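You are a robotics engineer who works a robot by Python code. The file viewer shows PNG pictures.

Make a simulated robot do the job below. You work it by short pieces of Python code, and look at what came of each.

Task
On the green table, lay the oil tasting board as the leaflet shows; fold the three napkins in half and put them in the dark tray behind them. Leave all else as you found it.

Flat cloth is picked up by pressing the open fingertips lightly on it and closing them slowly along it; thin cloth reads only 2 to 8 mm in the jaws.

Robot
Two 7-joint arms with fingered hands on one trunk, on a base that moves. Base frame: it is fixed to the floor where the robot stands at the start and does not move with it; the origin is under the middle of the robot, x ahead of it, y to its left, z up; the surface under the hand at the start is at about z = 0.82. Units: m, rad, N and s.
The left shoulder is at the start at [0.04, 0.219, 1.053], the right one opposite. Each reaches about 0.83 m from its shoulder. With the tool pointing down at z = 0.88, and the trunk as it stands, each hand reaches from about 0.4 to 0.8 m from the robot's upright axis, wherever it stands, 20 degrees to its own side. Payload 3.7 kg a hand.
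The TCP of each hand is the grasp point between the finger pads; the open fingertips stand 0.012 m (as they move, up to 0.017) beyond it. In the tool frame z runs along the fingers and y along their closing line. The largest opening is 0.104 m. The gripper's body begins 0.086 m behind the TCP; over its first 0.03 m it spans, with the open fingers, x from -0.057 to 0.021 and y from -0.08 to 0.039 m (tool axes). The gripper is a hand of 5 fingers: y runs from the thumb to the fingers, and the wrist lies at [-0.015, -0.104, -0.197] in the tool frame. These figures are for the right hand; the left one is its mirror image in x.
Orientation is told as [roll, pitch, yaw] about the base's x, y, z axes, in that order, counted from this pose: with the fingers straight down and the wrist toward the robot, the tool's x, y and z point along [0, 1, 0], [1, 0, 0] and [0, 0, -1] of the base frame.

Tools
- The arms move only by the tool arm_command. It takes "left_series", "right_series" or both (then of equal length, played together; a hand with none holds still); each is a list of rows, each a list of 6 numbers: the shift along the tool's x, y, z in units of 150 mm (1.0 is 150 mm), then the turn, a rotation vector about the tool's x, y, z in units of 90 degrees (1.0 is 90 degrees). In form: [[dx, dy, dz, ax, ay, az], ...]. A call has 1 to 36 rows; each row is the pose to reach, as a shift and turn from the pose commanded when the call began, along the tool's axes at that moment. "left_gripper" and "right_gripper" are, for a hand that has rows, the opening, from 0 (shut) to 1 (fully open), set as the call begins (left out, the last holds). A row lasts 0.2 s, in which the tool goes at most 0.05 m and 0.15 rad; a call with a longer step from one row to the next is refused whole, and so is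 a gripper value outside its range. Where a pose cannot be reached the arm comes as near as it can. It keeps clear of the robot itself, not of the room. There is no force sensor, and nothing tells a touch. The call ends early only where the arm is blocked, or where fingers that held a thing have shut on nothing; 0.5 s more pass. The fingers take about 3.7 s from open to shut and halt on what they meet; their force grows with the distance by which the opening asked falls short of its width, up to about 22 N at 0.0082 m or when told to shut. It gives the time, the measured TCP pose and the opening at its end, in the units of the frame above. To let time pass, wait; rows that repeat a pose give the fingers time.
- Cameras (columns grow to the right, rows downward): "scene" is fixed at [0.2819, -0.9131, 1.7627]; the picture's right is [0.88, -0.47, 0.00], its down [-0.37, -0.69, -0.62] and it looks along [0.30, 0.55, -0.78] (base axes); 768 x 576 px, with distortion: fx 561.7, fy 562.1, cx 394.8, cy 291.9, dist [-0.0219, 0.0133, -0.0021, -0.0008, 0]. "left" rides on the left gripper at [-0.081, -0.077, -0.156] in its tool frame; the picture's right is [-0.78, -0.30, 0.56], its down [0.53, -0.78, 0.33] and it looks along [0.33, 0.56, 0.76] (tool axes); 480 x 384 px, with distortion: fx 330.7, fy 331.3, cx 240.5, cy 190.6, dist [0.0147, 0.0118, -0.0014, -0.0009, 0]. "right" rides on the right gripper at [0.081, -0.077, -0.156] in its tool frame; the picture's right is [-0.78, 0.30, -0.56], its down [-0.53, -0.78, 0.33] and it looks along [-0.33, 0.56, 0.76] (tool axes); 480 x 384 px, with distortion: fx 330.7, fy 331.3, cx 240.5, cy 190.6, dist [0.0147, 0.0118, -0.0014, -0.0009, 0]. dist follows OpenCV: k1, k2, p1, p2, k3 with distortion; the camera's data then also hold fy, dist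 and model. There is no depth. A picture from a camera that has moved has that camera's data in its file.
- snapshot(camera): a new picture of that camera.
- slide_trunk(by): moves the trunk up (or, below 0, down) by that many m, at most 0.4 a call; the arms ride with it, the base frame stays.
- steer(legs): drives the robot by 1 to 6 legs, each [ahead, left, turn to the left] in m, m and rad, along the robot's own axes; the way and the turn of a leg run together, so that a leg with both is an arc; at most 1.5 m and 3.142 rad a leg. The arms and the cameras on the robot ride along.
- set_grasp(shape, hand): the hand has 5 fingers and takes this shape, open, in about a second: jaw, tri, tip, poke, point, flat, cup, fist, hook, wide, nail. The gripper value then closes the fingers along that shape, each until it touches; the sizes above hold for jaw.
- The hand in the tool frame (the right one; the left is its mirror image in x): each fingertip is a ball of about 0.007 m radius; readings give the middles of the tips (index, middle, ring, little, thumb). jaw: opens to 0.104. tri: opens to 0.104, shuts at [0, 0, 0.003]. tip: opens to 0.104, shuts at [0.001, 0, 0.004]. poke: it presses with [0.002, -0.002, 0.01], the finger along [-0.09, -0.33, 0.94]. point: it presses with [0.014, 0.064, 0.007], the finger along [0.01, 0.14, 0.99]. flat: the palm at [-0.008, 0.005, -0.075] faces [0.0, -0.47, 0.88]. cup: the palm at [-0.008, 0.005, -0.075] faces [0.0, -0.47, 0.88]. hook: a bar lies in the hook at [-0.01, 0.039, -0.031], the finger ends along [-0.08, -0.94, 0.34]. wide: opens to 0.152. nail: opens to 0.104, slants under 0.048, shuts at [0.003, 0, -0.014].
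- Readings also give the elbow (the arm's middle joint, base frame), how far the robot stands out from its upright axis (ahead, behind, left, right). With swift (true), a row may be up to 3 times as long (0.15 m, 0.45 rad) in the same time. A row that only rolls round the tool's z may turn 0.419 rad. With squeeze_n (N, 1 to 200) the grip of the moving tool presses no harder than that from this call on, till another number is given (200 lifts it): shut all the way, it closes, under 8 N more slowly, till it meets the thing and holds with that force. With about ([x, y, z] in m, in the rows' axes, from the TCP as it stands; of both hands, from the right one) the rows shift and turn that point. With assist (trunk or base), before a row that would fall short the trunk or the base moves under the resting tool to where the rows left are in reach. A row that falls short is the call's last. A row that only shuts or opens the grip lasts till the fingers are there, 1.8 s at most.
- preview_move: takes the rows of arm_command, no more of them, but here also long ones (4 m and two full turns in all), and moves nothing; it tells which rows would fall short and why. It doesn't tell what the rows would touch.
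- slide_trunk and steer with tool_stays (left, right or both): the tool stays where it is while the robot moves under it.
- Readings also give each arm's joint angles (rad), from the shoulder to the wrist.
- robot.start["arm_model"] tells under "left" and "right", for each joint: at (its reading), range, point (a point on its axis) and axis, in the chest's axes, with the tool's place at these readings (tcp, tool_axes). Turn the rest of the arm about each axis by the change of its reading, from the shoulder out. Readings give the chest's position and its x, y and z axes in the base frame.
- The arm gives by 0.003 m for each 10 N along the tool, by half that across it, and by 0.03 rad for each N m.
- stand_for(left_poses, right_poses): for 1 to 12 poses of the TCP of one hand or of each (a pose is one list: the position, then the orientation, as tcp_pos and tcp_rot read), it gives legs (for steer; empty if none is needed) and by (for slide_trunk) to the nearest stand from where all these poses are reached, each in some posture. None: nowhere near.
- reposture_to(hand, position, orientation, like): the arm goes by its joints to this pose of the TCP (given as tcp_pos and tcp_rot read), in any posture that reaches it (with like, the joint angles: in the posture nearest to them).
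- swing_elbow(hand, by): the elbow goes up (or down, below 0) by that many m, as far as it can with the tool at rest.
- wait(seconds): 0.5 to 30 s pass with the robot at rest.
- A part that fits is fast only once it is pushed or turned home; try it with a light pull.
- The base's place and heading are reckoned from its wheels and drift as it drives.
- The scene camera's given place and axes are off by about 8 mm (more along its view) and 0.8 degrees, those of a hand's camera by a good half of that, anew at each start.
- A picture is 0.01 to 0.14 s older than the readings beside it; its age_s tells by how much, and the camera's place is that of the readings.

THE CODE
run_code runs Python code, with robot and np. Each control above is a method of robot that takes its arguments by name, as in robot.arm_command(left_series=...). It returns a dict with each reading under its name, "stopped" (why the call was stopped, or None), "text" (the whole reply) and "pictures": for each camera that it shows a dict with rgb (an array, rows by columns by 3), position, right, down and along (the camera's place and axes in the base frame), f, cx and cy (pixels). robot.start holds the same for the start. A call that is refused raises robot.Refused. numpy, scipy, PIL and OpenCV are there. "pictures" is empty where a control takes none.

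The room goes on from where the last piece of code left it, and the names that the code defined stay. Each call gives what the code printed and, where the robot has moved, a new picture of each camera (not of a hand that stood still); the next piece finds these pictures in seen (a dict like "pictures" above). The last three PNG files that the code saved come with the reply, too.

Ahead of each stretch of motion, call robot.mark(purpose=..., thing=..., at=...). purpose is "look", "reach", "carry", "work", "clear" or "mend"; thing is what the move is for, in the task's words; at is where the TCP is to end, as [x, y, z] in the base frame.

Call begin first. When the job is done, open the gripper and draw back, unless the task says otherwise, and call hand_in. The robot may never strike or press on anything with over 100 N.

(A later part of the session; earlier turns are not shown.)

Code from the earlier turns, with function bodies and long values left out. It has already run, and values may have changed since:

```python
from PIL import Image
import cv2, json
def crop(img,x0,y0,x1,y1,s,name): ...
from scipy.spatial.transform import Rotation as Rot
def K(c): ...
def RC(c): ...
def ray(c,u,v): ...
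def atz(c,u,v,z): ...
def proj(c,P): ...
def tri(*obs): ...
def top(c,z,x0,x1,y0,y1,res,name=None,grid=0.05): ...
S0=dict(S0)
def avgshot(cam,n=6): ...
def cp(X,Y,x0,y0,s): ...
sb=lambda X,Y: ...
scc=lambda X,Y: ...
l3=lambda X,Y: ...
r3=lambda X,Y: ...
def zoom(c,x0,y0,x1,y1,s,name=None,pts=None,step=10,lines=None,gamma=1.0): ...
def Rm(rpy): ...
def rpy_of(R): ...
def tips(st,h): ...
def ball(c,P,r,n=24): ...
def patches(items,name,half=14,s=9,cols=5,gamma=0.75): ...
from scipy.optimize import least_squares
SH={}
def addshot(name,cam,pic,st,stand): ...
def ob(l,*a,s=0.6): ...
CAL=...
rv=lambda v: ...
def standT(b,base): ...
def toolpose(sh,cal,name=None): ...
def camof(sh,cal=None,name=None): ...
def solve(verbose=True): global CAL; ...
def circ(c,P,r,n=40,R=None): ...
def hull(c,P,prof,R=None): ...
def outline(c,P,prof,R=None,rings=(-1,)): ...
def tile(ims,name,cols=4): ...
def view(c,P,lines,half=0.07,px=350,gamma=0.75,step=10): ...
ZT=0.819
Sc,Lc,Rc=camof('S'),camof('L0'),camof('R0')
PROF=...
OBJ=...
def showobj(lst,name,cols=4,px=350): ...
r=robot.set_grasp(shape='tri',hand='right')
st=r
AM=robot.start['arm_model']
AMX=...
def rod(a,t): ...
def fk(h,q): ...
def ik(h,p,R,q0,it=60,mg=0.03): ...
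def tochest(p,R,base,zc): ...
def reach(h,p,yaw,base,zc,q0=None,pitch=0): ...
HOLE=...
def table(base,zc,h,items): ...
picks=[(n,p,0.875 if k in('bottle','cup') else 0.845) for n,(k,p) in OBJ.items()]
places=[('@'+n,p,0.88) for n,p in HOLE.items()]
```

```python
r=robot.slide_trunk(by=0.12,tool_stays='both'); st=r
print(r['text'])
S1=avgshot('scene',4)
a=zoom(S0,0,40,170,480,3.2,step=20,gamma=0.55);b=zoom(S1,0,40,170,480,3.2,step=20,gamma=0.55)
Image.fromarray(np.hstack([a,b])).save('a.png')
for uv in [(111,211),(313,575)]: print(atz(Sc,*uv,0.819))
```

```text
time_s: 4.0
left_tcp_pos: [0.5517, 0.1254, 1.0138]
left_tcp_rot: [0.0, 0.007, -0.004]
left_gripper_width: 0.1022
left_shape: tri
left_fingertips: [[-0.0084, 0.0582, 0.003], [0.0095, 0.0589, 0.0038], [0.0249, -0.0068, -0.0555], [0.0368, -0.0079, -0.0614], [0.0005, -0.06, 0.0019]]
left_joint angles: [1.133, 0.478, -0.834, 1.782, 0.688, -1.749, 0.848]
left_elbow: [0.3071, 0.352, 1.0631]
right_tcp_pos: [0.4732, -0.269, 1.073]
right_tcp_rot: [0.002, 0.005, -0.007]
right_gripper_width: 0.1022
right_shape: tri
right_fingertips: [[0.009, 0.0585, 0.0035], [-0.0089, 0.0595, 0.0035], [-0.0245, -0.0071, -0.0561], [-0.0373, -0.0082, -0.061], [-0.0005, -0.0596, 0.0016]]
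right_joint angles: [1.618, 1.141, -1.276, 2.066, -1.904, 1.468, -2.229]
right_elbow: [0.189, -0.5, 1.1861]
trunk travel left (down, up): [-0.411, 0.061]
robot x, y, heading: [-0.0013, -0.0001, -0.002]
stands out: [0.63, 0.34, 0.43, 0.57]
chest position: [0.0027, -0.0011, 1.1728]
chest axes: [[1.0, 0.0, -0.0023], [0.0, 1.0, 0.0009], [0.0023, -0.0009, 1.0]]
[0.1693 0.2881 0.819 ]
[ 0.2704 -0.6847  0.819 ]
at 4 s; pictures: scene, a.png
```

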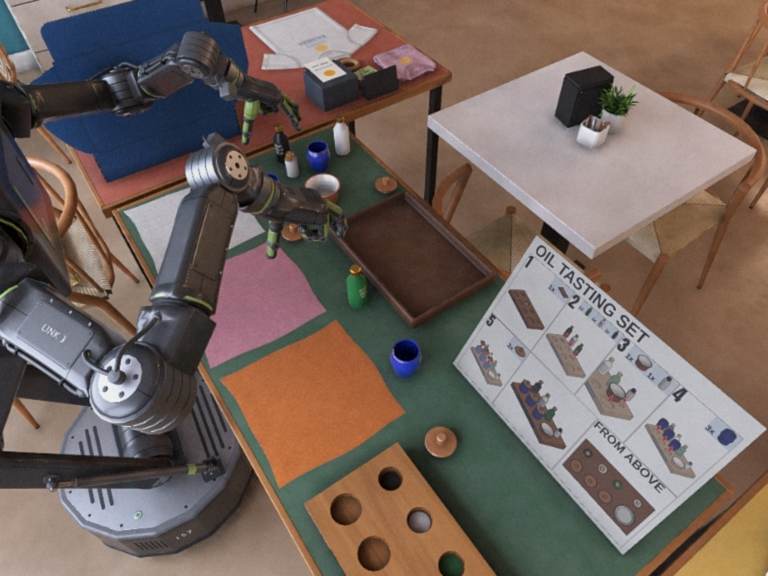

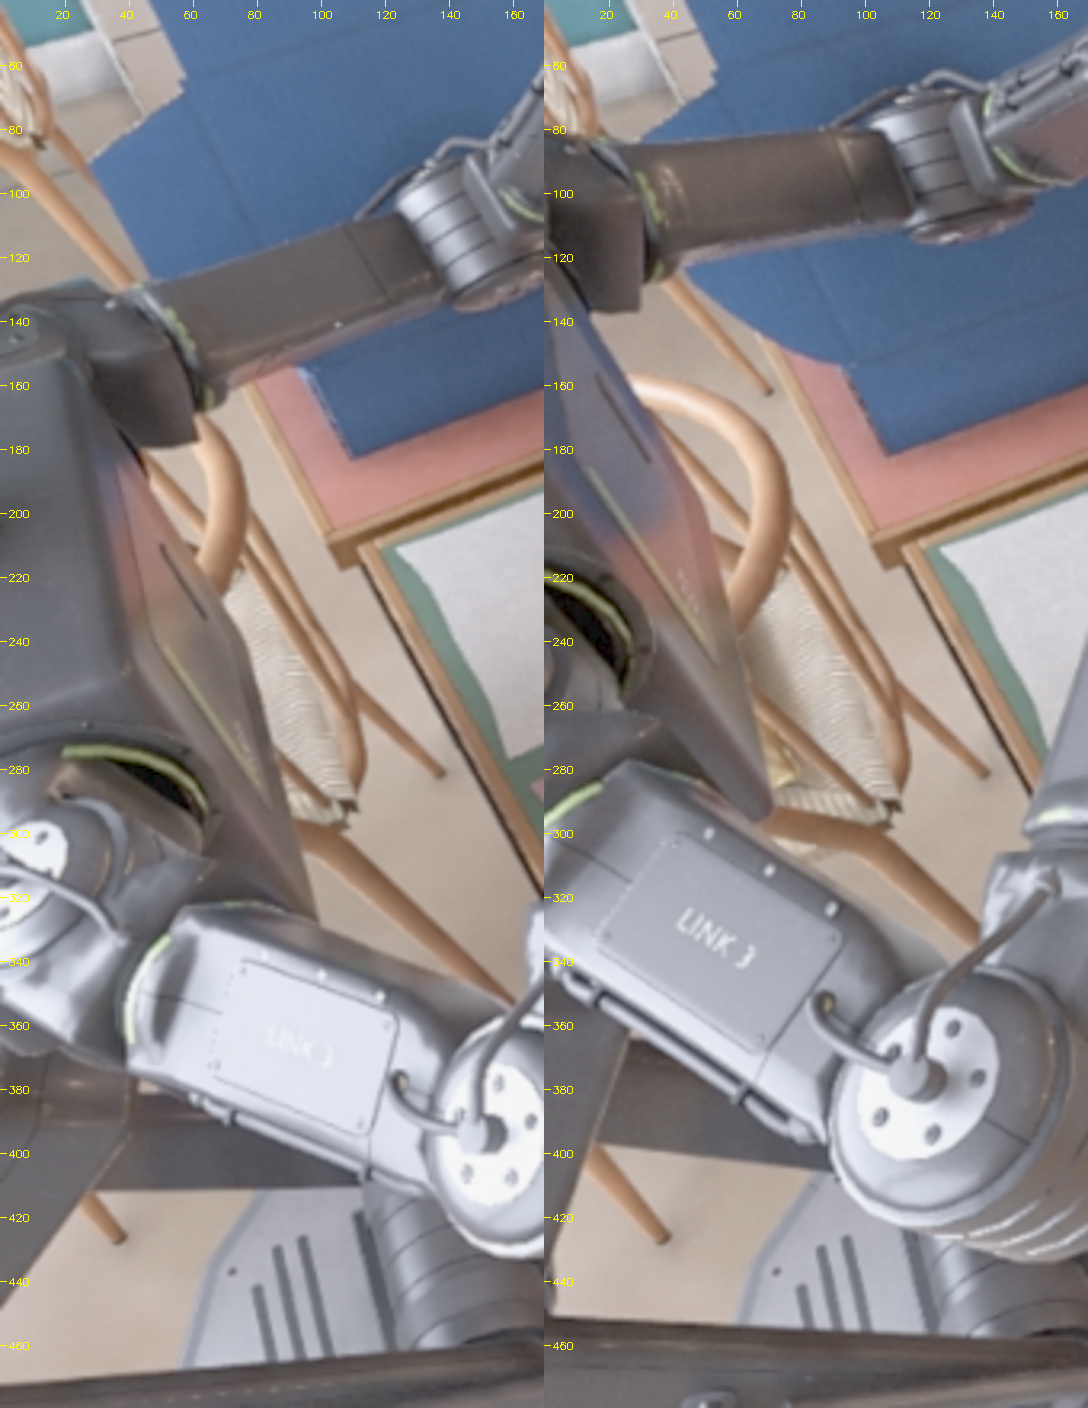

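```python
Sb=dict(Sc); Sb['position']=Sc['position']-np.array([0,0,0.12])
z0=lambda X,Y:(Sc,)+cp(X,Y,0,40,3.2); z1=lambda X,Y:(Sb,)+cp(X-544,Y,0,40,3.2)
for n,a,b in [('slot top',(162,544),(597,375)),('slot bot',(206,620),(650,462)),('line top',(160,642),(588,468)),('line bot',(258,790),(717,670)),('kink',(240,635),(700,488))]:
    p,e=tri(z0(*a),z1(*b)); print(n,p+[0,0,0.12],e)
S1c=dict(Sc)
o,d=ray(Sc,*cp(770-544,815,0,40,3.2))
for y in(-0.1,-0.07,0,0.07): print('bottom corner',o+d*(y-o[1])/d[1])
o,d=ray(Sc,*cp(790-544,500,0,40,3.2))
for z in(0.7,0.75,0.8): print('chair back',o+d*(z-o[2])/d[2])
print('chair seat',atz(Sc,*cp(890-544,825,0,40,3.2),0.45))
```

```text
slot top [0.0987 0.0616 1.1614] [0.0001, 0.0001]
slot bot [0.1006 0.0421 1.116 ] [0.0006, 0.0006]
line top [ 0.0919 -0.0437  1.18  ] [0.0007, 0.0007]
line bot [0.059  0.0892 0.93  ] [0.0005, 0.0005]
kink [0.1041 0.0947 1.0549] [0.0021, 0.0021]
bottom corner [ 0.081  -0.1     0.9791]
bottom corner [ 0.0735 -0.07    0.9505]
bottom corner [0.0559 0.     0.8836]
bottom corner [0.0384 0.07   0.8168]
chair back [0.0824 0.5507 0.7   ]
chair back [0.092  0.4814 0.75  ]
chair back [0.1016 0.412  0.8   ]
chair seat [0.0378 0.3881 0.45  ]
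at 4 s; pictures: none, as the robot has not moved
```

```python
from scipy.spatial.transform import Slerp
from scipy.ndimage import gaussian_filter1d
def cur(h): return np.array(st[h+'_tcp_pos']),Rm(st[h+'_tcp_rot'])
def W(p,yaw=0,pitch=0,roll=0): return (np.array(p,float),Rm([roll,pitch,yaw]))
def path(h,wps,v=0.045,w=0.13,blend=0.02,acc=0.02,vend=None,n=None,start=None):
    """rounded polyline, eased at both ends -> list of (p,R), one for each row"""
    pts=[start or cur(h)]+list(wps); Ps=[pts[0][0]];Rs=[np.zeros(3)]; R0_=pts[0][1]
    for (a,A),(b,B) in zip(pts[:-1],pts[1:]):
        ra,rb=[Rot.from_matrix(X@R0_.T).as_rotvec() for X in (A,B)]
        L=max(np.linalg.norm(b-a),np.linalg.norm(rb-ra)*v/w,1e-4); k=max(1,int(round(L/0.001)))
        for i in range(1,k+1): Ps.append(a+(b-a)*i/k);Rs.append(ra+(rb-ra)*i/k)
    X=np.hstack([Ps,Rs])
    if len(pts)>2 and blend>0:
        m=min(len(X)-1,int(blend*4000)); Xp=np.vstack([2*X[0]-X[m:0:-1],X,2*X[-1]-X[-2:-m-2:-1]])
        X=gaussian_filter1d(Xp,min(blend*1000,m/4),axis=0,mode='nearest')[m:m+len(X)]
    ds=np.maximum(np.linalg.norm(np.diff(X[:,:3],axis=0),axis=1),np.linalg.norm(np.diff(X[:,3:],axis=0),axis=1)*v/w)+1e-9
    s=np.r_[0,np.cumsum(ds)]; sm=(s[1:]+s[:-1])/2; ae=vend or acc
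    vel=np.minimum(v,np.minimum(np.sqrt(2*acc*sm),np.sqrt(2*ae*(s[-1]-sm)))); t=np.r_[0,np.cumsum(ds/vel)]
    N=n or max(1,int(np.ceil(t[-1]))); ts=np.linspace(0,t[-1],N+1)[1:]
    Y=np.stack([np.interp(ts,t,X[:,i]) for i in range(6)],1)
    return [(y[:3],rv(y[3:])@R0_) for y in Y]
def rows(h,ps):
    p0,R0_=cur(h)
    return [list(map(float,np.r_[R0_.T@(p-p0)/0.15,Rot.from_matrix(R0_.T@R).as_rotvec()/(np.pi/2)])) for p,R in ps]
def brief(r):
    print('t',r['time_s'],'stopped',r['stopped'],'base',r['robot x, y, heading'],'chest z',r['chest position'][2])
    for h in('left','right'): print(' ',h,r[h+'_tcp_pos'],r[h+'_tcp_rot'],'w',r[h+'_gripper_width'],'q',r[h+'_joint angles'],'el',r[h+'_elbow'])
    extra=[l for l in r['text'].split('\n') if not any(l.startswith(k) for k in('time_s','left_','right_','trunk','robot x','stands','chest'))]
    if extra: print(extra)
def plan(left=None,right=None,**kw):
    ps={h:path(h,w_,**kw) for h,w_ in(('left',left),('right',right)) if w_ is not None}
    N=max(len(p) for p in ps.values())
    for h,w_ in(('left',left),('right',right)):
        if w_ is not None and len(ps[h])<N: ps[h]=path(h,w_,**{**kw,'n':N})
    return ps
def prev(ps):
    r=robot.preview_move(**{h+'_series':rows(h,p) for h,p in ps.items()}); t=[l for l in r['text'].split('\n') if 'fingertips' not in l]; print('preview',len(list(ps.values())[0]),'rows:',t); return 'every row is in reach' in r['text']
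def run(ps,lg=None,rg=None,quiet=False,**kw):
    global st
    a={h+'_series':rows(h,p) for h,p in ps.items()}
    if lg is not None: a['left_gripper']=float(lg)
    if rg is not None: a['right_gripper']=float(rg)
    st=robot.arm_command(**a,**kw)
    if not quiet: brief(st)
    return st
def go(left=None,right=None,lg=None,rg=None,sq=None,**kw):
    ps=plan(left,right,**kw)
    if prev(ps): return run(ps,lg,rg,**({'squeeze_n':sq} if sq else {}))
    print('NOT MOVED')
def simq(h,ps,show=3):
    q=np.array(st[h+'_joint angles']); base=st['robot x, y, heading']; zc=st['chest position'][2]
    for i,(p,R) in enumerate(ps):
        q,e,pts=ik(h,*tochest(p,R,base,zc),q)
        if i%show==0 or i==len(ps)-1: print(i,p.round(3),q.round(2),'el',(rv([0,0,base[2]])@pts[3]+[base[0],base[1],zc]).round(2),round(e,4))
STAND=0
def shot(name,cam,n=4):
    c=avgshot(cam,n); addshot(name,cam,c,st,STAND); return camof(name)
def scene(n=4):
    c=avgshot('scene',n); d=dict(Sc); d['rgb']=c['rgb']; return d
GW=lambda w:w/0.1022
robot.mark(purpose='reach',thing='white and green oil bottles',at=[0.759,0.2275,0.965])
st=robot.steer(legs=[[0.04,0,0]]); STAND=1; brief(st)
go(left=[W([0.759,0.2275,0.965],-0.08)],right=[W([0.5686,-0.2434,0.965],0)],lg=GW(0.062),rg=GW(0.062))
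L1=shot('L1','left');R1=shot('R1','right')
print(st['left_fingertips'],st['right_fingertips'])
showobj([('white',L1),('green',R1)],'a.png',cols=2,px=600)
```

```text
t 5.5 stopped None base [0.0402, 0.0003, -0.003] chest z 1.1722
  left [0.5948, 0.125, 1.0136] [0.0, 0.009, -0.006] w 0.1022 q [1.134, 0.478, -0.834, 1.778, 0.688, -1.751, 0.846] el [0.3489, 0.3508, 1.063]
  right [0.5153, -0.2694, 1.0723] [0.002, 0.007, -0.007] w 0.1022 q [1.62, 1.14, -1.276, 2.065, -1.902, 1.47, -2.231] el [0.2299, -0.4999, 1.1859]
preview 7 rows: ['every row is in reach']
t 8.3 stopped None base [0.04, 0.0003, -0.003] chest z 1.1721
  left [0.7562, 0.2285, 0.9672] [-0.003, -0.003, -0.08] w 0.063 q [1.267, 0.372, -0.789, 0.878, 0.77, -1.215, 0.22] el [0.372, 0.321, 1.0959]
  right [0.5664, -0.2428, 0.9667] [-0.004, 0.0, 0.0] w 0.063 q [1.408, 1.004, -1.388, 1.932, -2.166, 1.26, -2.161] el [0.2652, -0.4758, 1.146]
["left joints allow a turn about the tool's z of: [0.524, -1.047]", "right joints allow a turn about the tool's z of: [5.585, -0.524]"]
[[-0.0095, 0.0381, 0.003], [0.0092, 0.0389, 0.0049], [0.0249, -0.0068, -0.0555], [0.0356, -0.0084, -0.0618], [0.0004, -0.0386, 0.0033]] [[0.0094, 0.0373, 0.0043], [-0.0093, 0.0378, 0.0042], [-0.0245, -0.0071, -0.0561], [-0.0361, -0.0079, -0.0608], [-0.0003, -0.0378, 0.0025]]
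at 8 s; pictures: scene, right, left, a.png
```

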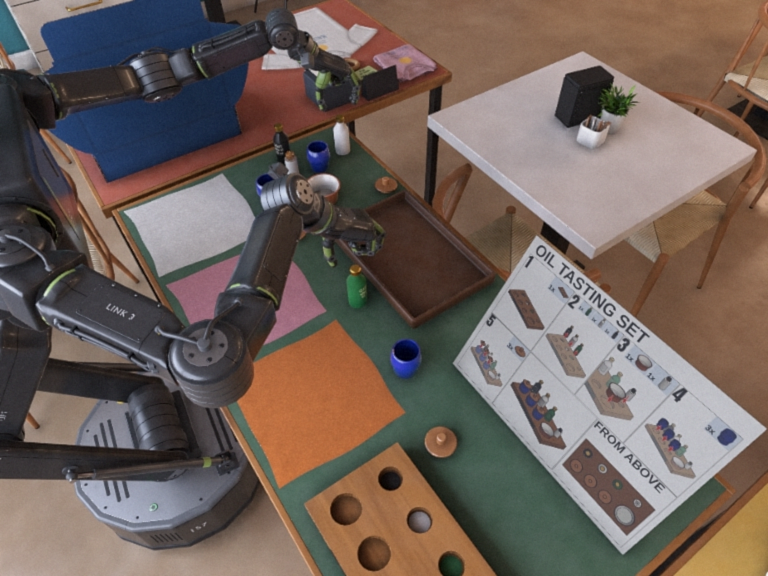

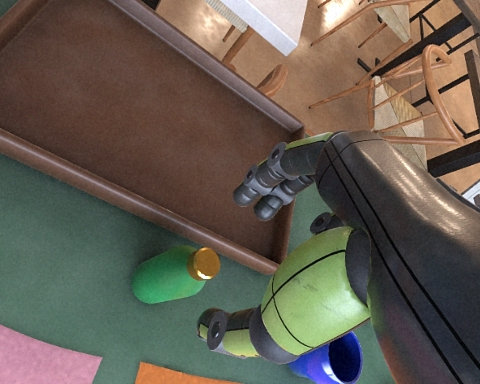

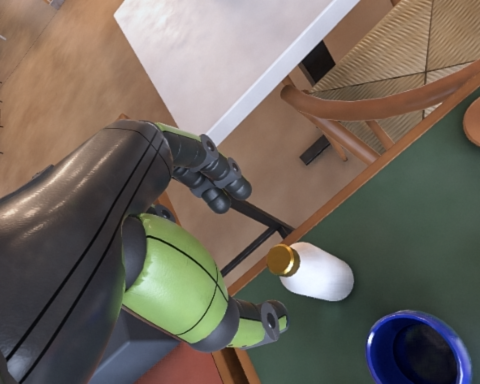

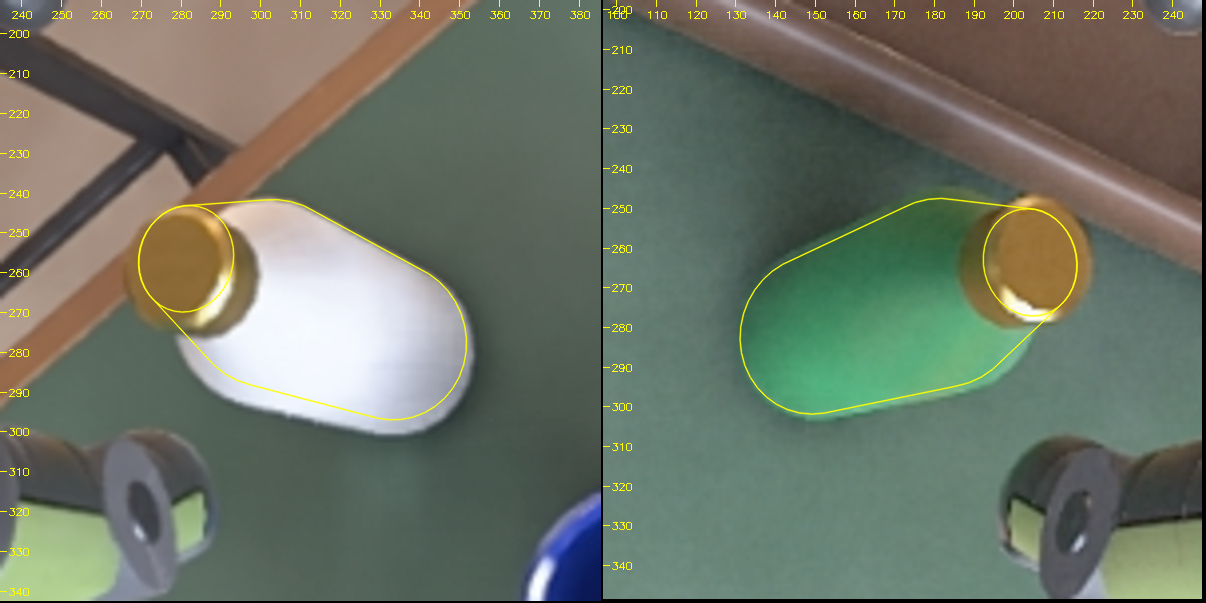

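```python
from scipy.ndimage import map_coordinates
rr=robot.snapshot(camera='left'); print(rr.keys(), rr['text'][:600])
def samples(c,P,R,prof,rings=(),dpx=2.0):
    """silhouette samples (i,t,phi) of a solid of revolution; rings: vertices whose whole circle is used"""
    pr=np.array([(prof[0][0],0)]+list(prof)+[(prof[-1][0],0)],float); C=R.T@(c['position']-P)
    d=np.diff(pr,axis=0); Ln=np.linalg.norm(d,axis=1); nr=d[:,0]/Ln; nh=-d[:,1]/Ln
    mpp=np.linalg.norm(C)/c['f']; out=[]
    for i in range(1,len(pr)-1):
        h_,r_=pr[i]; ph=np.linspace(0,2*np.pi,max(12,int(2*np.pi*r_/mpp/dpx)),endpoint=False)
        a=C[0]*np.cos(ph)+C[1]*np.sin(ph)-r_; b=C[2]-h_
        on=((nr[i-1]*a+nh[i-1]*b)*(nr[i]*a+nh[i]*b)<0)
        if (i-1) in rings or (i-1-len(prof)) in rings: out+=[(i-1,0,p,1,1) for p in ph]
        else: out+=[(i-1,0,p,1,0) for p in ph[on]]
        if i<len(pr)-2 and abs(nr[i])>1e-6:
            k=(r_-nh[i]/nr[i]*b)/np.hypot(C[0],C[1])
            if abs(k)<1:
                m=max(1,int(Ln[i]*0.6/mpp/dpx))
                for sg in(1,-1): out+=[(i-1,(j+.5)/m,np.arctan2(C[1],C[0])+sg*np.arccos(k),0,0) for j in range(m)]
    return np.array(out)
def pts3(S_,P,R,prof,dphi=0,dt=0):
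    pr=np.array(list(prof)+[prof[-1]],float); i=S_[:,0].astype(int); t=(S_[:,1]+dt)[:,None]; hr=pr[i]*(1-t)+pr[i+1]*t; ph=S_[:,2]+dphi
    return P+np.stack([hr[:,1]*np.cos(ph),hr[:,1]*np.sin(ph),hr[:,0]],1)@R.T
def silh(c,P,R,prof,rings=()):
    S_=samples(c,P,R,prof,rings); uv=proj(c,pts3(S_,P,R,prof))
    tg=np.where(S_[:,3:4]==1,proj(c,pts3(S_,P,R,prof,dphi=0.01)),proj(c,pts3(S_,P,R,prof,dt=0.01)))-uv
    nm=np.stack([tg[:,1],-tg[:,0]],1); nm/=np.linalg.norm(nm,axis=1)[:,None]+1e-12
    keep=np.ones(len(uv),bool)
    for j in range(len(prof)-1):
        hl=hull(c,P,prof[j:j+2],R).astype(np.float32)
        for k in np.where(keep&(S_[:,4]==0))[0]:
            if cv2.pointPolygonTest(hl,(float(uv[k,0]),float(uv[k,1])),True)>0.6: keep[k]=False
    keep&=(uv[:,0]>2)&(uv[:,1]>2)&(uv[:,0]<c['rgb'].shape[1]-3)&(uv[:,1]<c['rgb'].shape[0]-3)
    return S_[keep],uv[keep],nm[keep]
def edges(c,uv,nm,rng=3,thr=3.0):
    if '_f' not in c or c.get('_id')!=id(c['rgb']): c['_f']=cv2.GaussianBlur((c['rgb']/255.)**0.9*255,(0,0),0.6); c['_id']=id(c['rgb'])
    s=np.arange(-rng-0.5,rng+0.51,0.125); X=uv[:,None,:]+s[None,:,None]*nm[:,None,:]
    V=np.stack([map_coordinates(c['_f'][:,:,k],[X[...,1],X[...,0]],order=3,prefilter=False,mode='nearest') for k in range(3)],-1)
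    G=np.linalg.norm(V[:,8:]-V[:,:-8],axis=2); s=s[4:-4]
    loc=np.zeros_like(G,bool); loc[:,1:-1]=(G[:,1:-1]>=G[:,:-2])&(G[:,1:-1]>G[:,2:])
    sc_=np.where(loc,np.sqrt(G)*np.exp(-0.5*(s/(0.8*rng))**2),0); j=sc_.argmax(1); g=G[np.arange(len(j)),j]
    return uv+s[j][:,None]*nm,(sc_.max(1)>0)&(g>thr)
def fit(model,x0,sig,rngs=(4,3,2,1.5),masks=None,thr=3.0):
    """model(x)-> list of (cam,P,R,prof,rings[,weight])"""
    x0=np.array(x0,float);x=x0.copy();sig=np.array(sig,float)
    for rng in rngs:
        D=[]
        for k,m in enumerate(model(x)):
            S_,uv,nm=silh(*m[:5]); e,ok=edges(m[0],uv,nm,rng,thr)
            if masks and masks[k] is not None: ok&=masks[k](uv)
            D.append((S_[ok],e[ok],nm[ok]))
        def res(y):
            return np.concatenate([((proj(m[0],pts3(d[0],*m[1:4]))-d[1])*d[2]).sum(1)/0.4*(m[5] if len(m)>5 else 1) for m,d in zip(model(x0+y*sig),D)]+[y*0.5])
        s=least_squares(res,(x-x0)/sig,loss='cauchy',f_scale=1.2,max_nfev=20); x=x0+s.x*sig
    r=s.fun[:-len(x)]; cov=np.linalg.inv(s.jac.T@s.jac); fit.D=D
    print('fit n',len(r),'inl %.2f'%np.mean(abs(r)<2),'med %.2fpx'%(np.median(abs(r))*0.4),'x',x,'sd',(np.sqrt(np.diag(cov))*sig).round(4))
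    return x
def showfit(ms,name,px=460,cols=3,gamma=0.7,pad=12,D=None):
    ims=[]
    for k,m in enumerate(ms):
        c=m[0]; S_,uv,nm=silh(*m[:5]); lo=uv.min(0)-pad;hi=uv.max(0)+pad; ce=(lo+hi)/2; h=max(hi-lo)/2
        x0,y0=[max(0,int(v)) for v in ce-h]; s=px/(2*h)
        im=zoom(c,x0,y0,ce[0]+h,ce[1]+h,s,gamma=gamma,step=10 if h<50 else 20)
        for p in uv: cv2.circle(im,tuple(int(v) for v in (p-[x0,y0]+0.5)*s*16),18,(255,255,0),-1,cv2.LINE_AA,4)
        ims.append(im)
    tile(ims,name,min(cols,len(ims)))
I3=np.eye(3)
def bprof(b):
    r_,hs,hn,H,rc,f=b
    return [(0,r_-f),(0.3*f,r_-0.3*f),(f,r_),(hs,r_),(hs+0.3*(hn-hs),r_-0.0014),(hs+0.65*(hn-hs),r_-0.005),(hn,rc-0.001),(hn+0.0003,rc),(H-0.0015,rc),(H,rc-0.0015)]
def m1(x):
    pf=bprof(x[:6]); g=np.r_[x[6:8],ZT]; w_=np.r_[x[8:10],ZT]
    return [(Sc,g,I3,pf,()),(Rc,g+x[16:19],I3,pf,()),(R1,g+x[10:13],I3,pf,(-2,)),(Sc,w_,I3,pf,()),(L1,w_+x[13:16],I3,pf,(-2,))]
xb=fit(m1,[0.019,0.07,0.09,0.104,0.0105,0.003,0.5686,-0.2434,0.759,0.2275]+[0]*9,[.002,.005,.005,.004,.002,.002]+[.004]*4+[.002]*9)
showfit(m1(xb),'a.png')
```

```text
dict_keys(['stopped', 'text', 'taken', 'pictures']) taken
fit n 430 inl 0.96 med 0.13px x [ 0.0192  0.069   0.0816  0.1046  0.0104  0.0008  0.5677 -0.2436  0.76    0.2289  0.0022 -0.0013  0.0008 -0.0022  0.      0.0017  0.0012 -0.0003 -0.0018] sd [0.0001 0.0014 0.0016 0.0012 0.0001 0.0017 0.0005 0.001  0.0007 0.0015 0.0004 0.0014 0.0011 0.0005 0.0013 0.0011 0.0008 0.0013 0.0015]
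at 8 s; pictures: a.png
```

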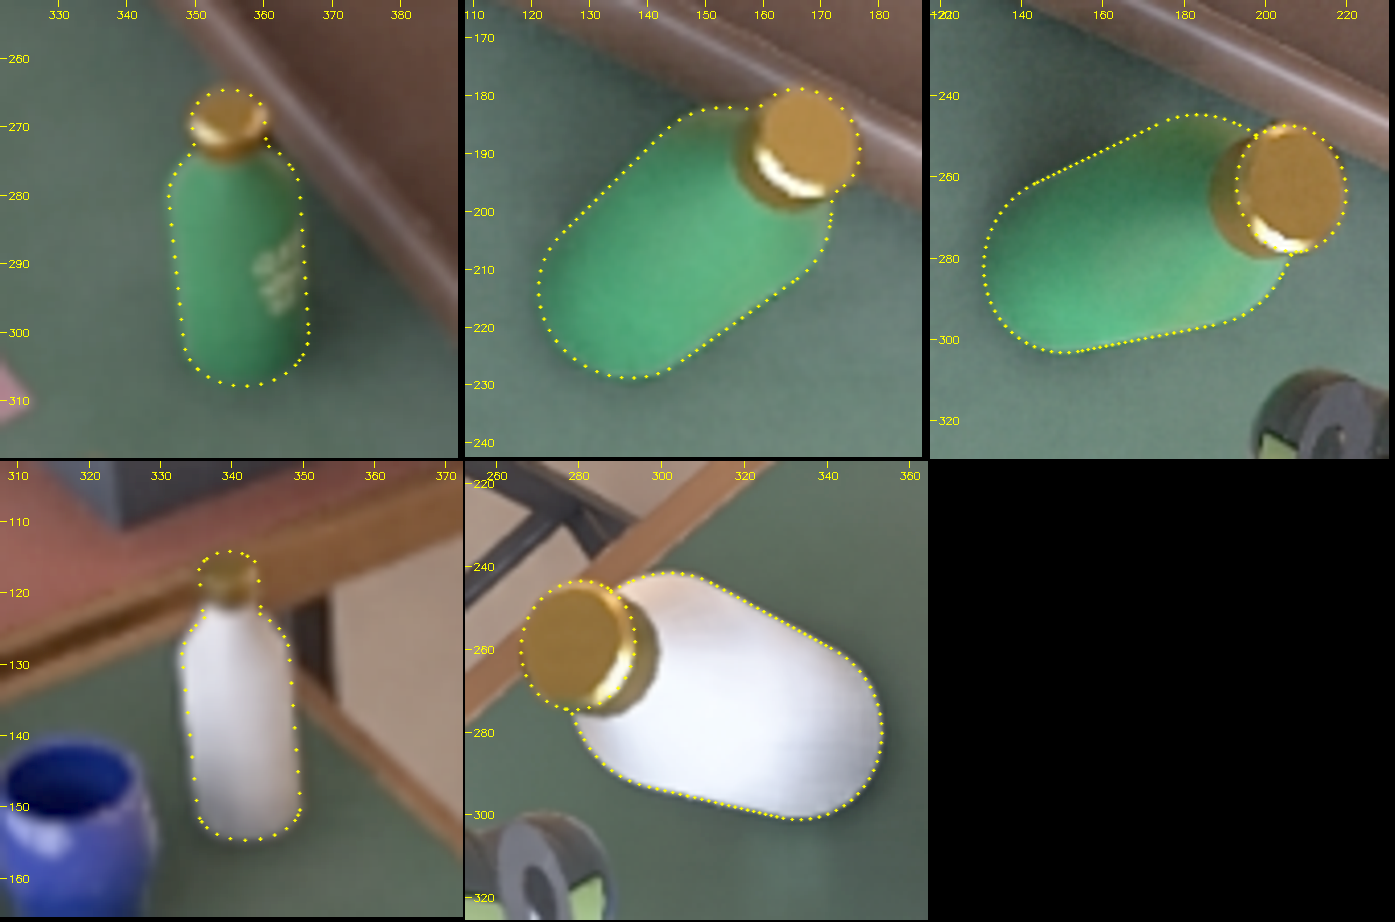

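```python
BP=bprof([0.0191,0.069,0.0816,0.1046,0.0104,0.001]); PROF['bottle']=BP
MOUNT={}
for h in('left','right'):
    c=robot.start['pictures'][h]; p=np.array(robot.start[h+'_tcp_pos']);R=Rm(robot.start[h+'_tcp_rot'])
    MOUNT[h]=(R.T@(c['position']-p),RC(c)@R); print(h,MOUNT[h])
def toolof(h,c):
    t,M=MOUNT[h]; R=RC(c).T@M; return c['position']-R@t,R
for h,n in(('left','L1'),('right','R1')):
    p,R=toolof(h,SH[n]['pic']); print(p,rpy_of(R),st[h+'_tcp_pos'],st[h+'_tcp_rot']); SH[n]['tcp'],SH[n]['R']=p,R
def shot(name,cam,n=4):
    c=avgshot(cam,n); addshot(name,cam,c,st,STAND); p,R=toolof(cam,c); SH[name]['tcp'],SH[name]['R']=p,R
    st[cam+'_tcp_pos']=list(p); st[cam+'_tcp_rot']=list(rpy_of(R))
    c=camof(name); c['tcp']=p; c['R']=R; return c
L1=shot('L1','left');R1=shot('R1','right')
robot.mark(purpose='reach',thing='white and green oil bottles',at=[0.758,0.229,0.879])
go(left=[W([0.7580,0.2289,0.879],-0.08)],right=[W([0.5697,-0.2447,0.878],0)],v=0.025,acc=0.012,vend=0.006)
L2=shot('L2','left');R2=shot('R2','right')
print(L2['tcp'],rpy_of(L2['R']),R2['tcp'],rpy_of(R2['R']))
showfit([(L2,np.array([0.7578,0.2289,0.8207]),I3,BP,(-2,)),(R2,np.array([0.5699,-0.2449,0.8198]),I3,BP,(-2,))],'a.png',px=600)
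```

```text
left (array([-0.0827, -0.0763, -0.1561]), array([[-0.7757, -0.2977,  0.5564],
       [ 0.5357, -0.7768,  0.3312],
       [ 0.3336,  0.5549,  0.7621]]))
right (array([ 0.081 , -0.0767, -0.1554]), array([[-0.7771,  0.2949, -0.556 ],
       [-0.5326, -0.7789,  0.3313],
       [-0.3353,  0.5535,  0.7623]]))
[0.7563 0.2285 0.9676] [-0.004  -0.0031 -0.0818] [0.7562, 0.2285, 0.9672] [-0.003, -0.003, -0.08]
[ 0.5664 -0.2429  0.9667] [-0.0043  0.0005  0.0008] [0.5664, -0.2428, 0.9667] [-0.004, 0.0, 0.0]
preview 7 rows: ['every row is in reach']
t 10.1 stopped None base [0.04, 0.0003, -0.003] chest z 1.1721
  left [0.7584, 0.2293, 0.8783] [0.005, 0.0, -0.08] w 0.063 q [1.147, 0.333, -0.796, 0.778, 0.726, -1.035, 0.192] el [0.364, 0.309, 1.0601]
  right [0.5701, -0.2444, 0.8781] [0.002, -0.002, 0.0] w 0.063 q [1.236, 0.981, -1.454, 1.868, -2.353, 1.091, -2.087] el [0.2629, -0.472, 1.1108]
["left joints allow a turn about the tool's z of: [0.349, -0.873]", "right joints allow a turn about the tool's z of: [5.411, -0.524]"]
[0.7583 0.2291 0.8782] [ 0.0045 -0.0005 -0.0818] [ 0.57   -0.2443  0.8782] [ 0.0017 -0.0014 -0.0003]
at 10 s; pictures: scene, right, left, a.png
```

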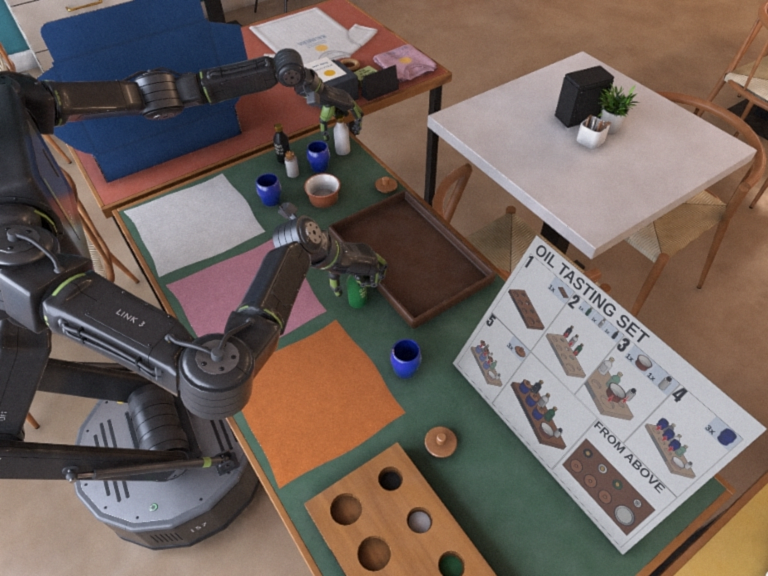

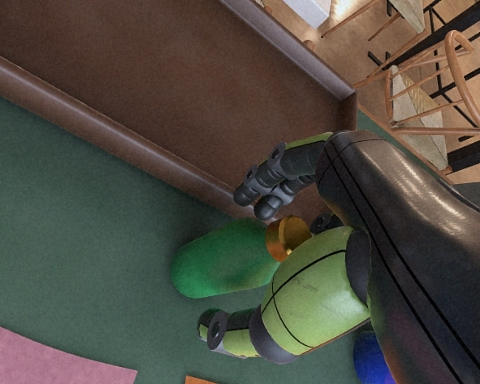

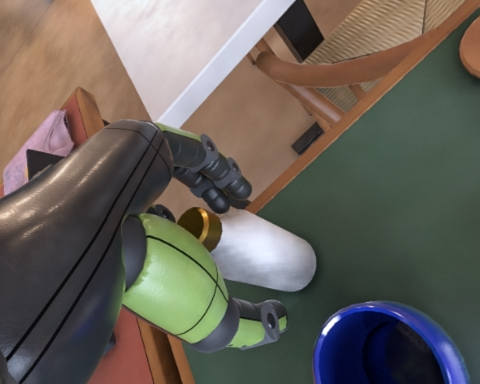

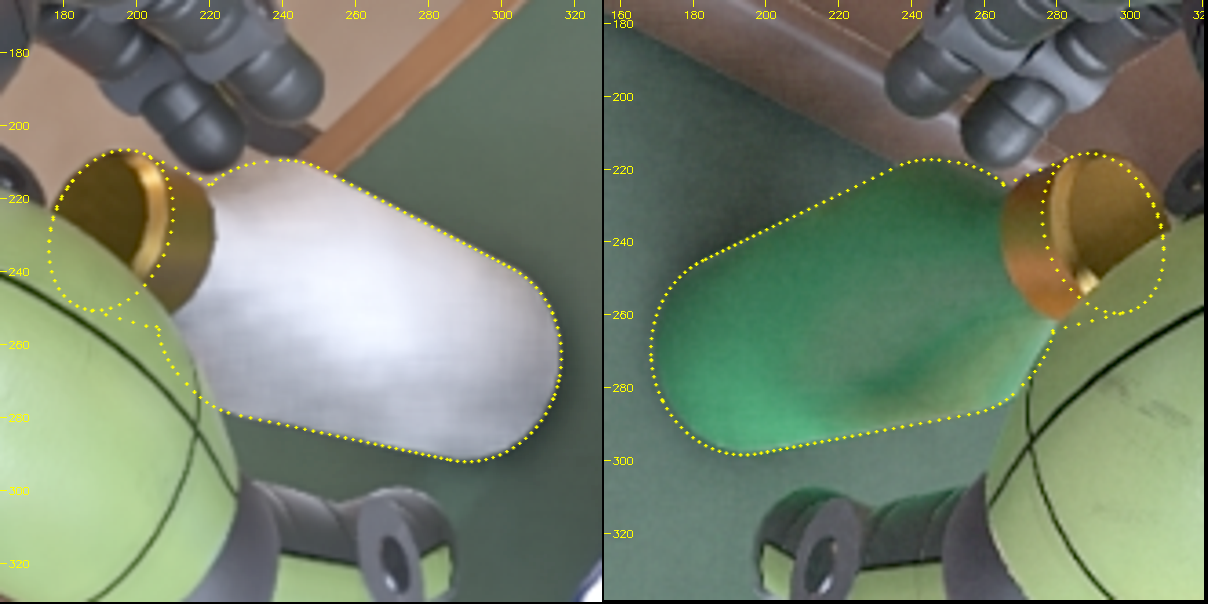

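```python
def grip(lg=None,rg=None,sq=None,n=1):
    global st
    a={}
    if lg is not None: a.update(left_series=[[0]*6]*n,left_gripper=float(lg))
    if rg is not None: a.update(right_series=[[0]*6]*n,right_gripper=float(rg))
    if sq: a['squeeze_n']=sq
    st=robot.arm_command(**a); brief(st)
    for h,g in(('left',lg),('right',rg)):
        if g is not None: print(h,st[h+'_fingertips'])
grip(0,0,sq=15)
L3=shot('L3','left');R3=shot('R3','right')
showfit([(L3,np.array([0.7578,0.2289,0.8207]),I3,BP,(-2,)),(R3,np.array([0.5699,-0.2449,0.8198]),I3,BP,(-2,))],'a.png',px=600)
```

```text
t 12.2 stopped None base [0.04, 0.0003, -0.003] chest z 1.1721
  left [0.7584, 0.2292, 0.8785] [0.005, 0.0, -0.08] w 0.0302 q [1.147, 0.333, -0.796, 0.778, 0.728, -1.037, 0.192] el [0.364, 0.309, 1.0601]
  right [0.5701, -0.2442, 0.8779] [0.002, -0.002, 0.0] w 0.0302 q [1.234, 0.981, -1.454, 1.868, -2.354, 1.089, -2.087] el [0.2629, -0.472, 1.1108]
["left joints allow a turn about the tool's z of: [0.349, -0.873]", "right joints allow a turn about the tool's z of: [5.411, -0.524]"]
left [[-0.009, 0.0207, 0.004], [0.0094, 0.0198, 0.0045], [0.0249, -0.0073, -0.061], [0.0359, -0.0081, -0.0656], [0.0001, -0.0253, 0.0025]]
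right [[0.0088, 0.0208, 0.004], [-0.0089, 0.0215, 0.0037], [-0.0238, -0.0071, -0.0614], [-0.0362, -0.0074, -0.0667], [-0.0008, -0.0256, 0.0032]]
at 12 s; pictures: scene, right, left, a.png
```

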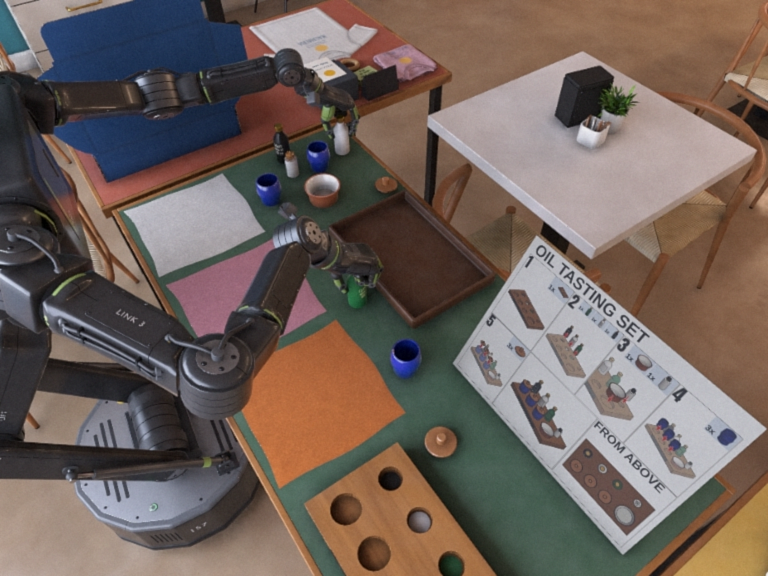

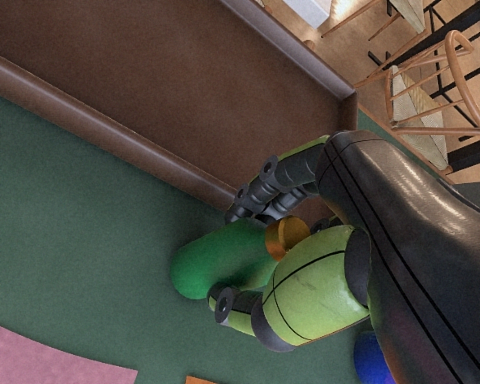

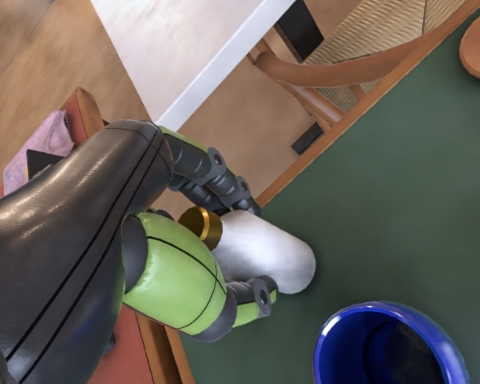

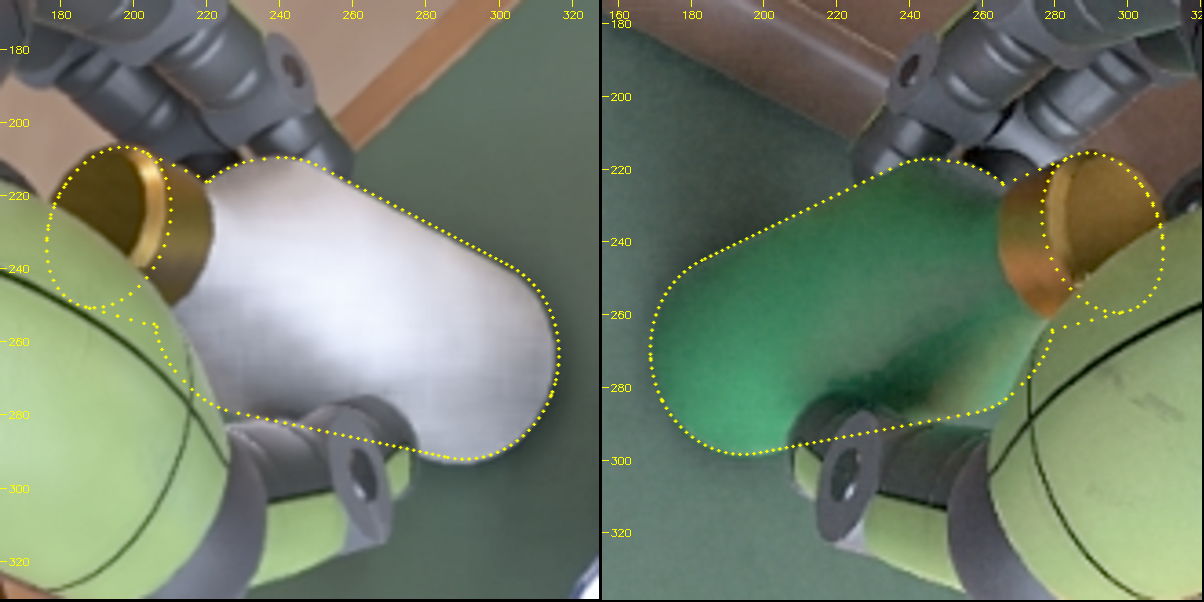

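```python
def simseq(h,base,zc,q,seq):
    sh=np.array(base[:2])+(rv([0,0,base[2]])@[0.04,0.219 if h=='left' else -0.219,0])[:2]
    p,R,_,_=fk(h,q); Rz=rv([0,0,base[2]]); s0=(Rz@(p+[0.003,-0.001,zc])+[base[0],base[1],0],Rz@R)
    for n,xy,z in seq:
        d=np.array(xy)-sh; yaw=np.arctan2(d[1],d[0]); 
        ps=path(h,[(np.r_[s0[0][:2],0.98],s0[1]),W([*xy,0.98],yaw),W([*xy,z],yaw)],start=s0); em=0;zm=9;dq=0
        for p,R in ps:
            q2,e,pts=ik(h,*tochest(p,R,base,zc),q); dq=max(dq,abs(q2-q).max());q=q2; em=max(em,e); zm=min(zm,pts[3][2]+zc)
        s0=ps[-1]; print('%8s n=%d d=%.3f yaw=%4.0f err=%.4f elz=%.2f dq=%.2f'%(n,len(ps),np.linalg.norm(d),np.degrees(yaw),em,zm,dq),q.round(2))
B2=(0.05,-0.41,-0.65)
O=lambda n:OBJ[n][1]
seq=[('@white',HOLE['white'],0.887),('black',O('black'),0.878),('@black',HOLE['black'],0.887),('holder',O('holder'),0.855),('@holder',HOLE['holder'],0.865),('bowl',O('bowl'),0.85),('@bowl',HOLE['bowl'],0.86),
 ('cupA',O('cupA'),0.86),('@c3',HOLE['c3'],0.87),('cupB',O('cupB'),0.86),('@c2',HOLE['c2'],0.87),('cupC',O('cupC'),0.86),('@c1',HOLE['c1'],0.87),('lid3',O('lid3'),0.843),('@c3',HOLE['c3'],0.91),('lid2',O('lid2'),0.843),('@c2',HOLE['c2'],0.91),('lid1',O('lid1'),0.843),('@c1',HOLE['c1'],0.91)]
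simseq('left',B2,1.172,np.array([1.134,0.478,-0.834,1.778,0.688,-1.751,0.846]),seq)
robot.mark(purpose='carry',thing='white and green oil bottles',at=[0.54,0.08,0.985])
go(left=[W([0.757,0.229,0.955],-0.08),W([0.70,0.19,0.985],-0.13),W([0.54,0.08,0.985],-0.3)],right=[W([0.570,-0.244,0.95],0),W([0.57,-0.19,0.985],0.1)])
L4=shot('L4','left');R4=shot('R4','right')
```

```text
@white n=8 d=0.497 yaw= -62 err=0.0002 elz=0.99 dq=0.09 [ 0.9   0.38 -1.04  1.84  0.58 -1.43  0.71]
   black n=28 d=0.658 yaw=  53 err=0.0312 elz=1.00 dq=0.27 [ 1.76  2.06 -1.95  0.94  1.23 -0.79  0.66]
  @black n=26 d=0.424 yaw= -58 err=0.0542 elz=1.13 dq=0.25 [ 1.89  0.51 -2.28  2.13  0.73 -0.87  1.68]
  holder n=26 d=0.608 yaw=  50 err=0.0546 elz=0.99 dq=0.29 [ 2.52  2.33 -1.84  1.25  0.54 -1.2   0.47]
 @holder n=32 d=0.668 yaw= -67 err=0.0141 elz=1.00 dq=0.28 [ 1.57 -0.14 -2.08  0.84  1.53 -0.63  0.65]
    bowl n=29 d=0.544 yaw=  39 err=0.0001 elz=0.99 dq=0.24 [ 2.52  2.38 -2.05  1.59  0.55 -1.28  0.63]
   @bowl n=30 d=0.649 yaw= -74 err=0.0189 elz=0.99 dq=0.27 [ 1.61 -0.21 -2.12  0.99  1.44 -0.6   0.8 ]
    cupA n=32 d=0.655 yaw=  45 err=0.0077 elz=1.02 dq=0.26 [ 2.6   2.09 -2.05  0.93  0.68 -1.06  0.42]
     @c3 n=30 d=0.550 yaw= -73 err=0.0360 elz=1.01 dq=0.29 [ 1.8   0.   -2.21  1.58  1.03 -0.62  1.38]
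    cupB n=28 d=0.506 yaw=  53 err=0.1079 elz=1.00 dq=0.53 [ 1.99  2.53 -1.89  1.77  0.7  -1.17  0.97]
     @c2 n=26 d=0.472 yaw= -72 err=0.0993 elz=0.95 dq=0.91 [ 1.92  0.11 -2.32  1.93  0.76 -0.68  1.76]
    cupC n=15 d=0.401 yaw= -25 err=0.0001 elz=1.22 dq=0.17 [ 1.98  1.1  -2.52  2.18  0.59 -0.94  1.72]
     @c1 n=14 d=0.393 yaw= -69 err=0.0000 elz=1.22 dq=0.16 [ 1.81  0.37 -2.24  2.22  0.6  -0.94  1.75]
    lid3 n=12 d=0.478 yaw= -45 err=0.0001 elz=1.22 dq=0.17 [ 1.81  0.6  -2.36  1.87  0.72 -0.74  1.66]
     @c3 n=12 d=0.550 yaw= -73 err=0.0001 elz=1.23 dq=0.16 [ 1.9   0.02 -2.19  1.62  1.16 -0.63  1.31]
    lid2 n=24 d=0.409 yaw=  40 err=0.0736 elz=1.00 dq=0.35 [ 1.93  2.49 -2.1   2.13  0.56 -1.2   1.22]
     @c2 n=23 d=0.472 yaw= -72 err=0.0794 elz=1.08 dq=0.32 [ 2.01  0.14 -2.27  1.96  0.9  -0.68  1.66]
    lid1 n=26 d=0.651 yaw=  28 err=0.0002 elz=1.06 dq=0.38 [ 1.92  1.55 -2.51  0.94  1.46 -0.57  0.78]
     @c1 n=24 d=0.393 yaw= -69 err=0.0200 elz=1.10 dq=0.23 [ 1.9   0.4  -2.17  2.27  0.75 -0.94  1.67]
preview 10 rows: ['every row is in reach']
t 14.8 stopped None base [0.04, 0.0004, -0.003] chest z 1.172
  left [0.5404, 0.0792, 0.9858] [0.0, -0.002, -0.292] w 0.0295 q [1.035, 0.49, -0.862, 1.965, 0.742, -1.674, 0.752] el [0.335, 0.3551, 1.0382]
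  right [0.57, -0.1896, 0.9849] [0.0, 0.005, 0.096] w 0.0299 q [1.463, 0.881, -1.393, 1.913, -2.126, 1.299, -2.173] el [0.2959, -0.4522, 1.153]
["left joints allow a turn about the tool's z of: [3.491, -2.618]", "right joints allow a turn about the tool's z of: [5.411, -0.524]"]
at 15 s; pictures: scene, right, left
```

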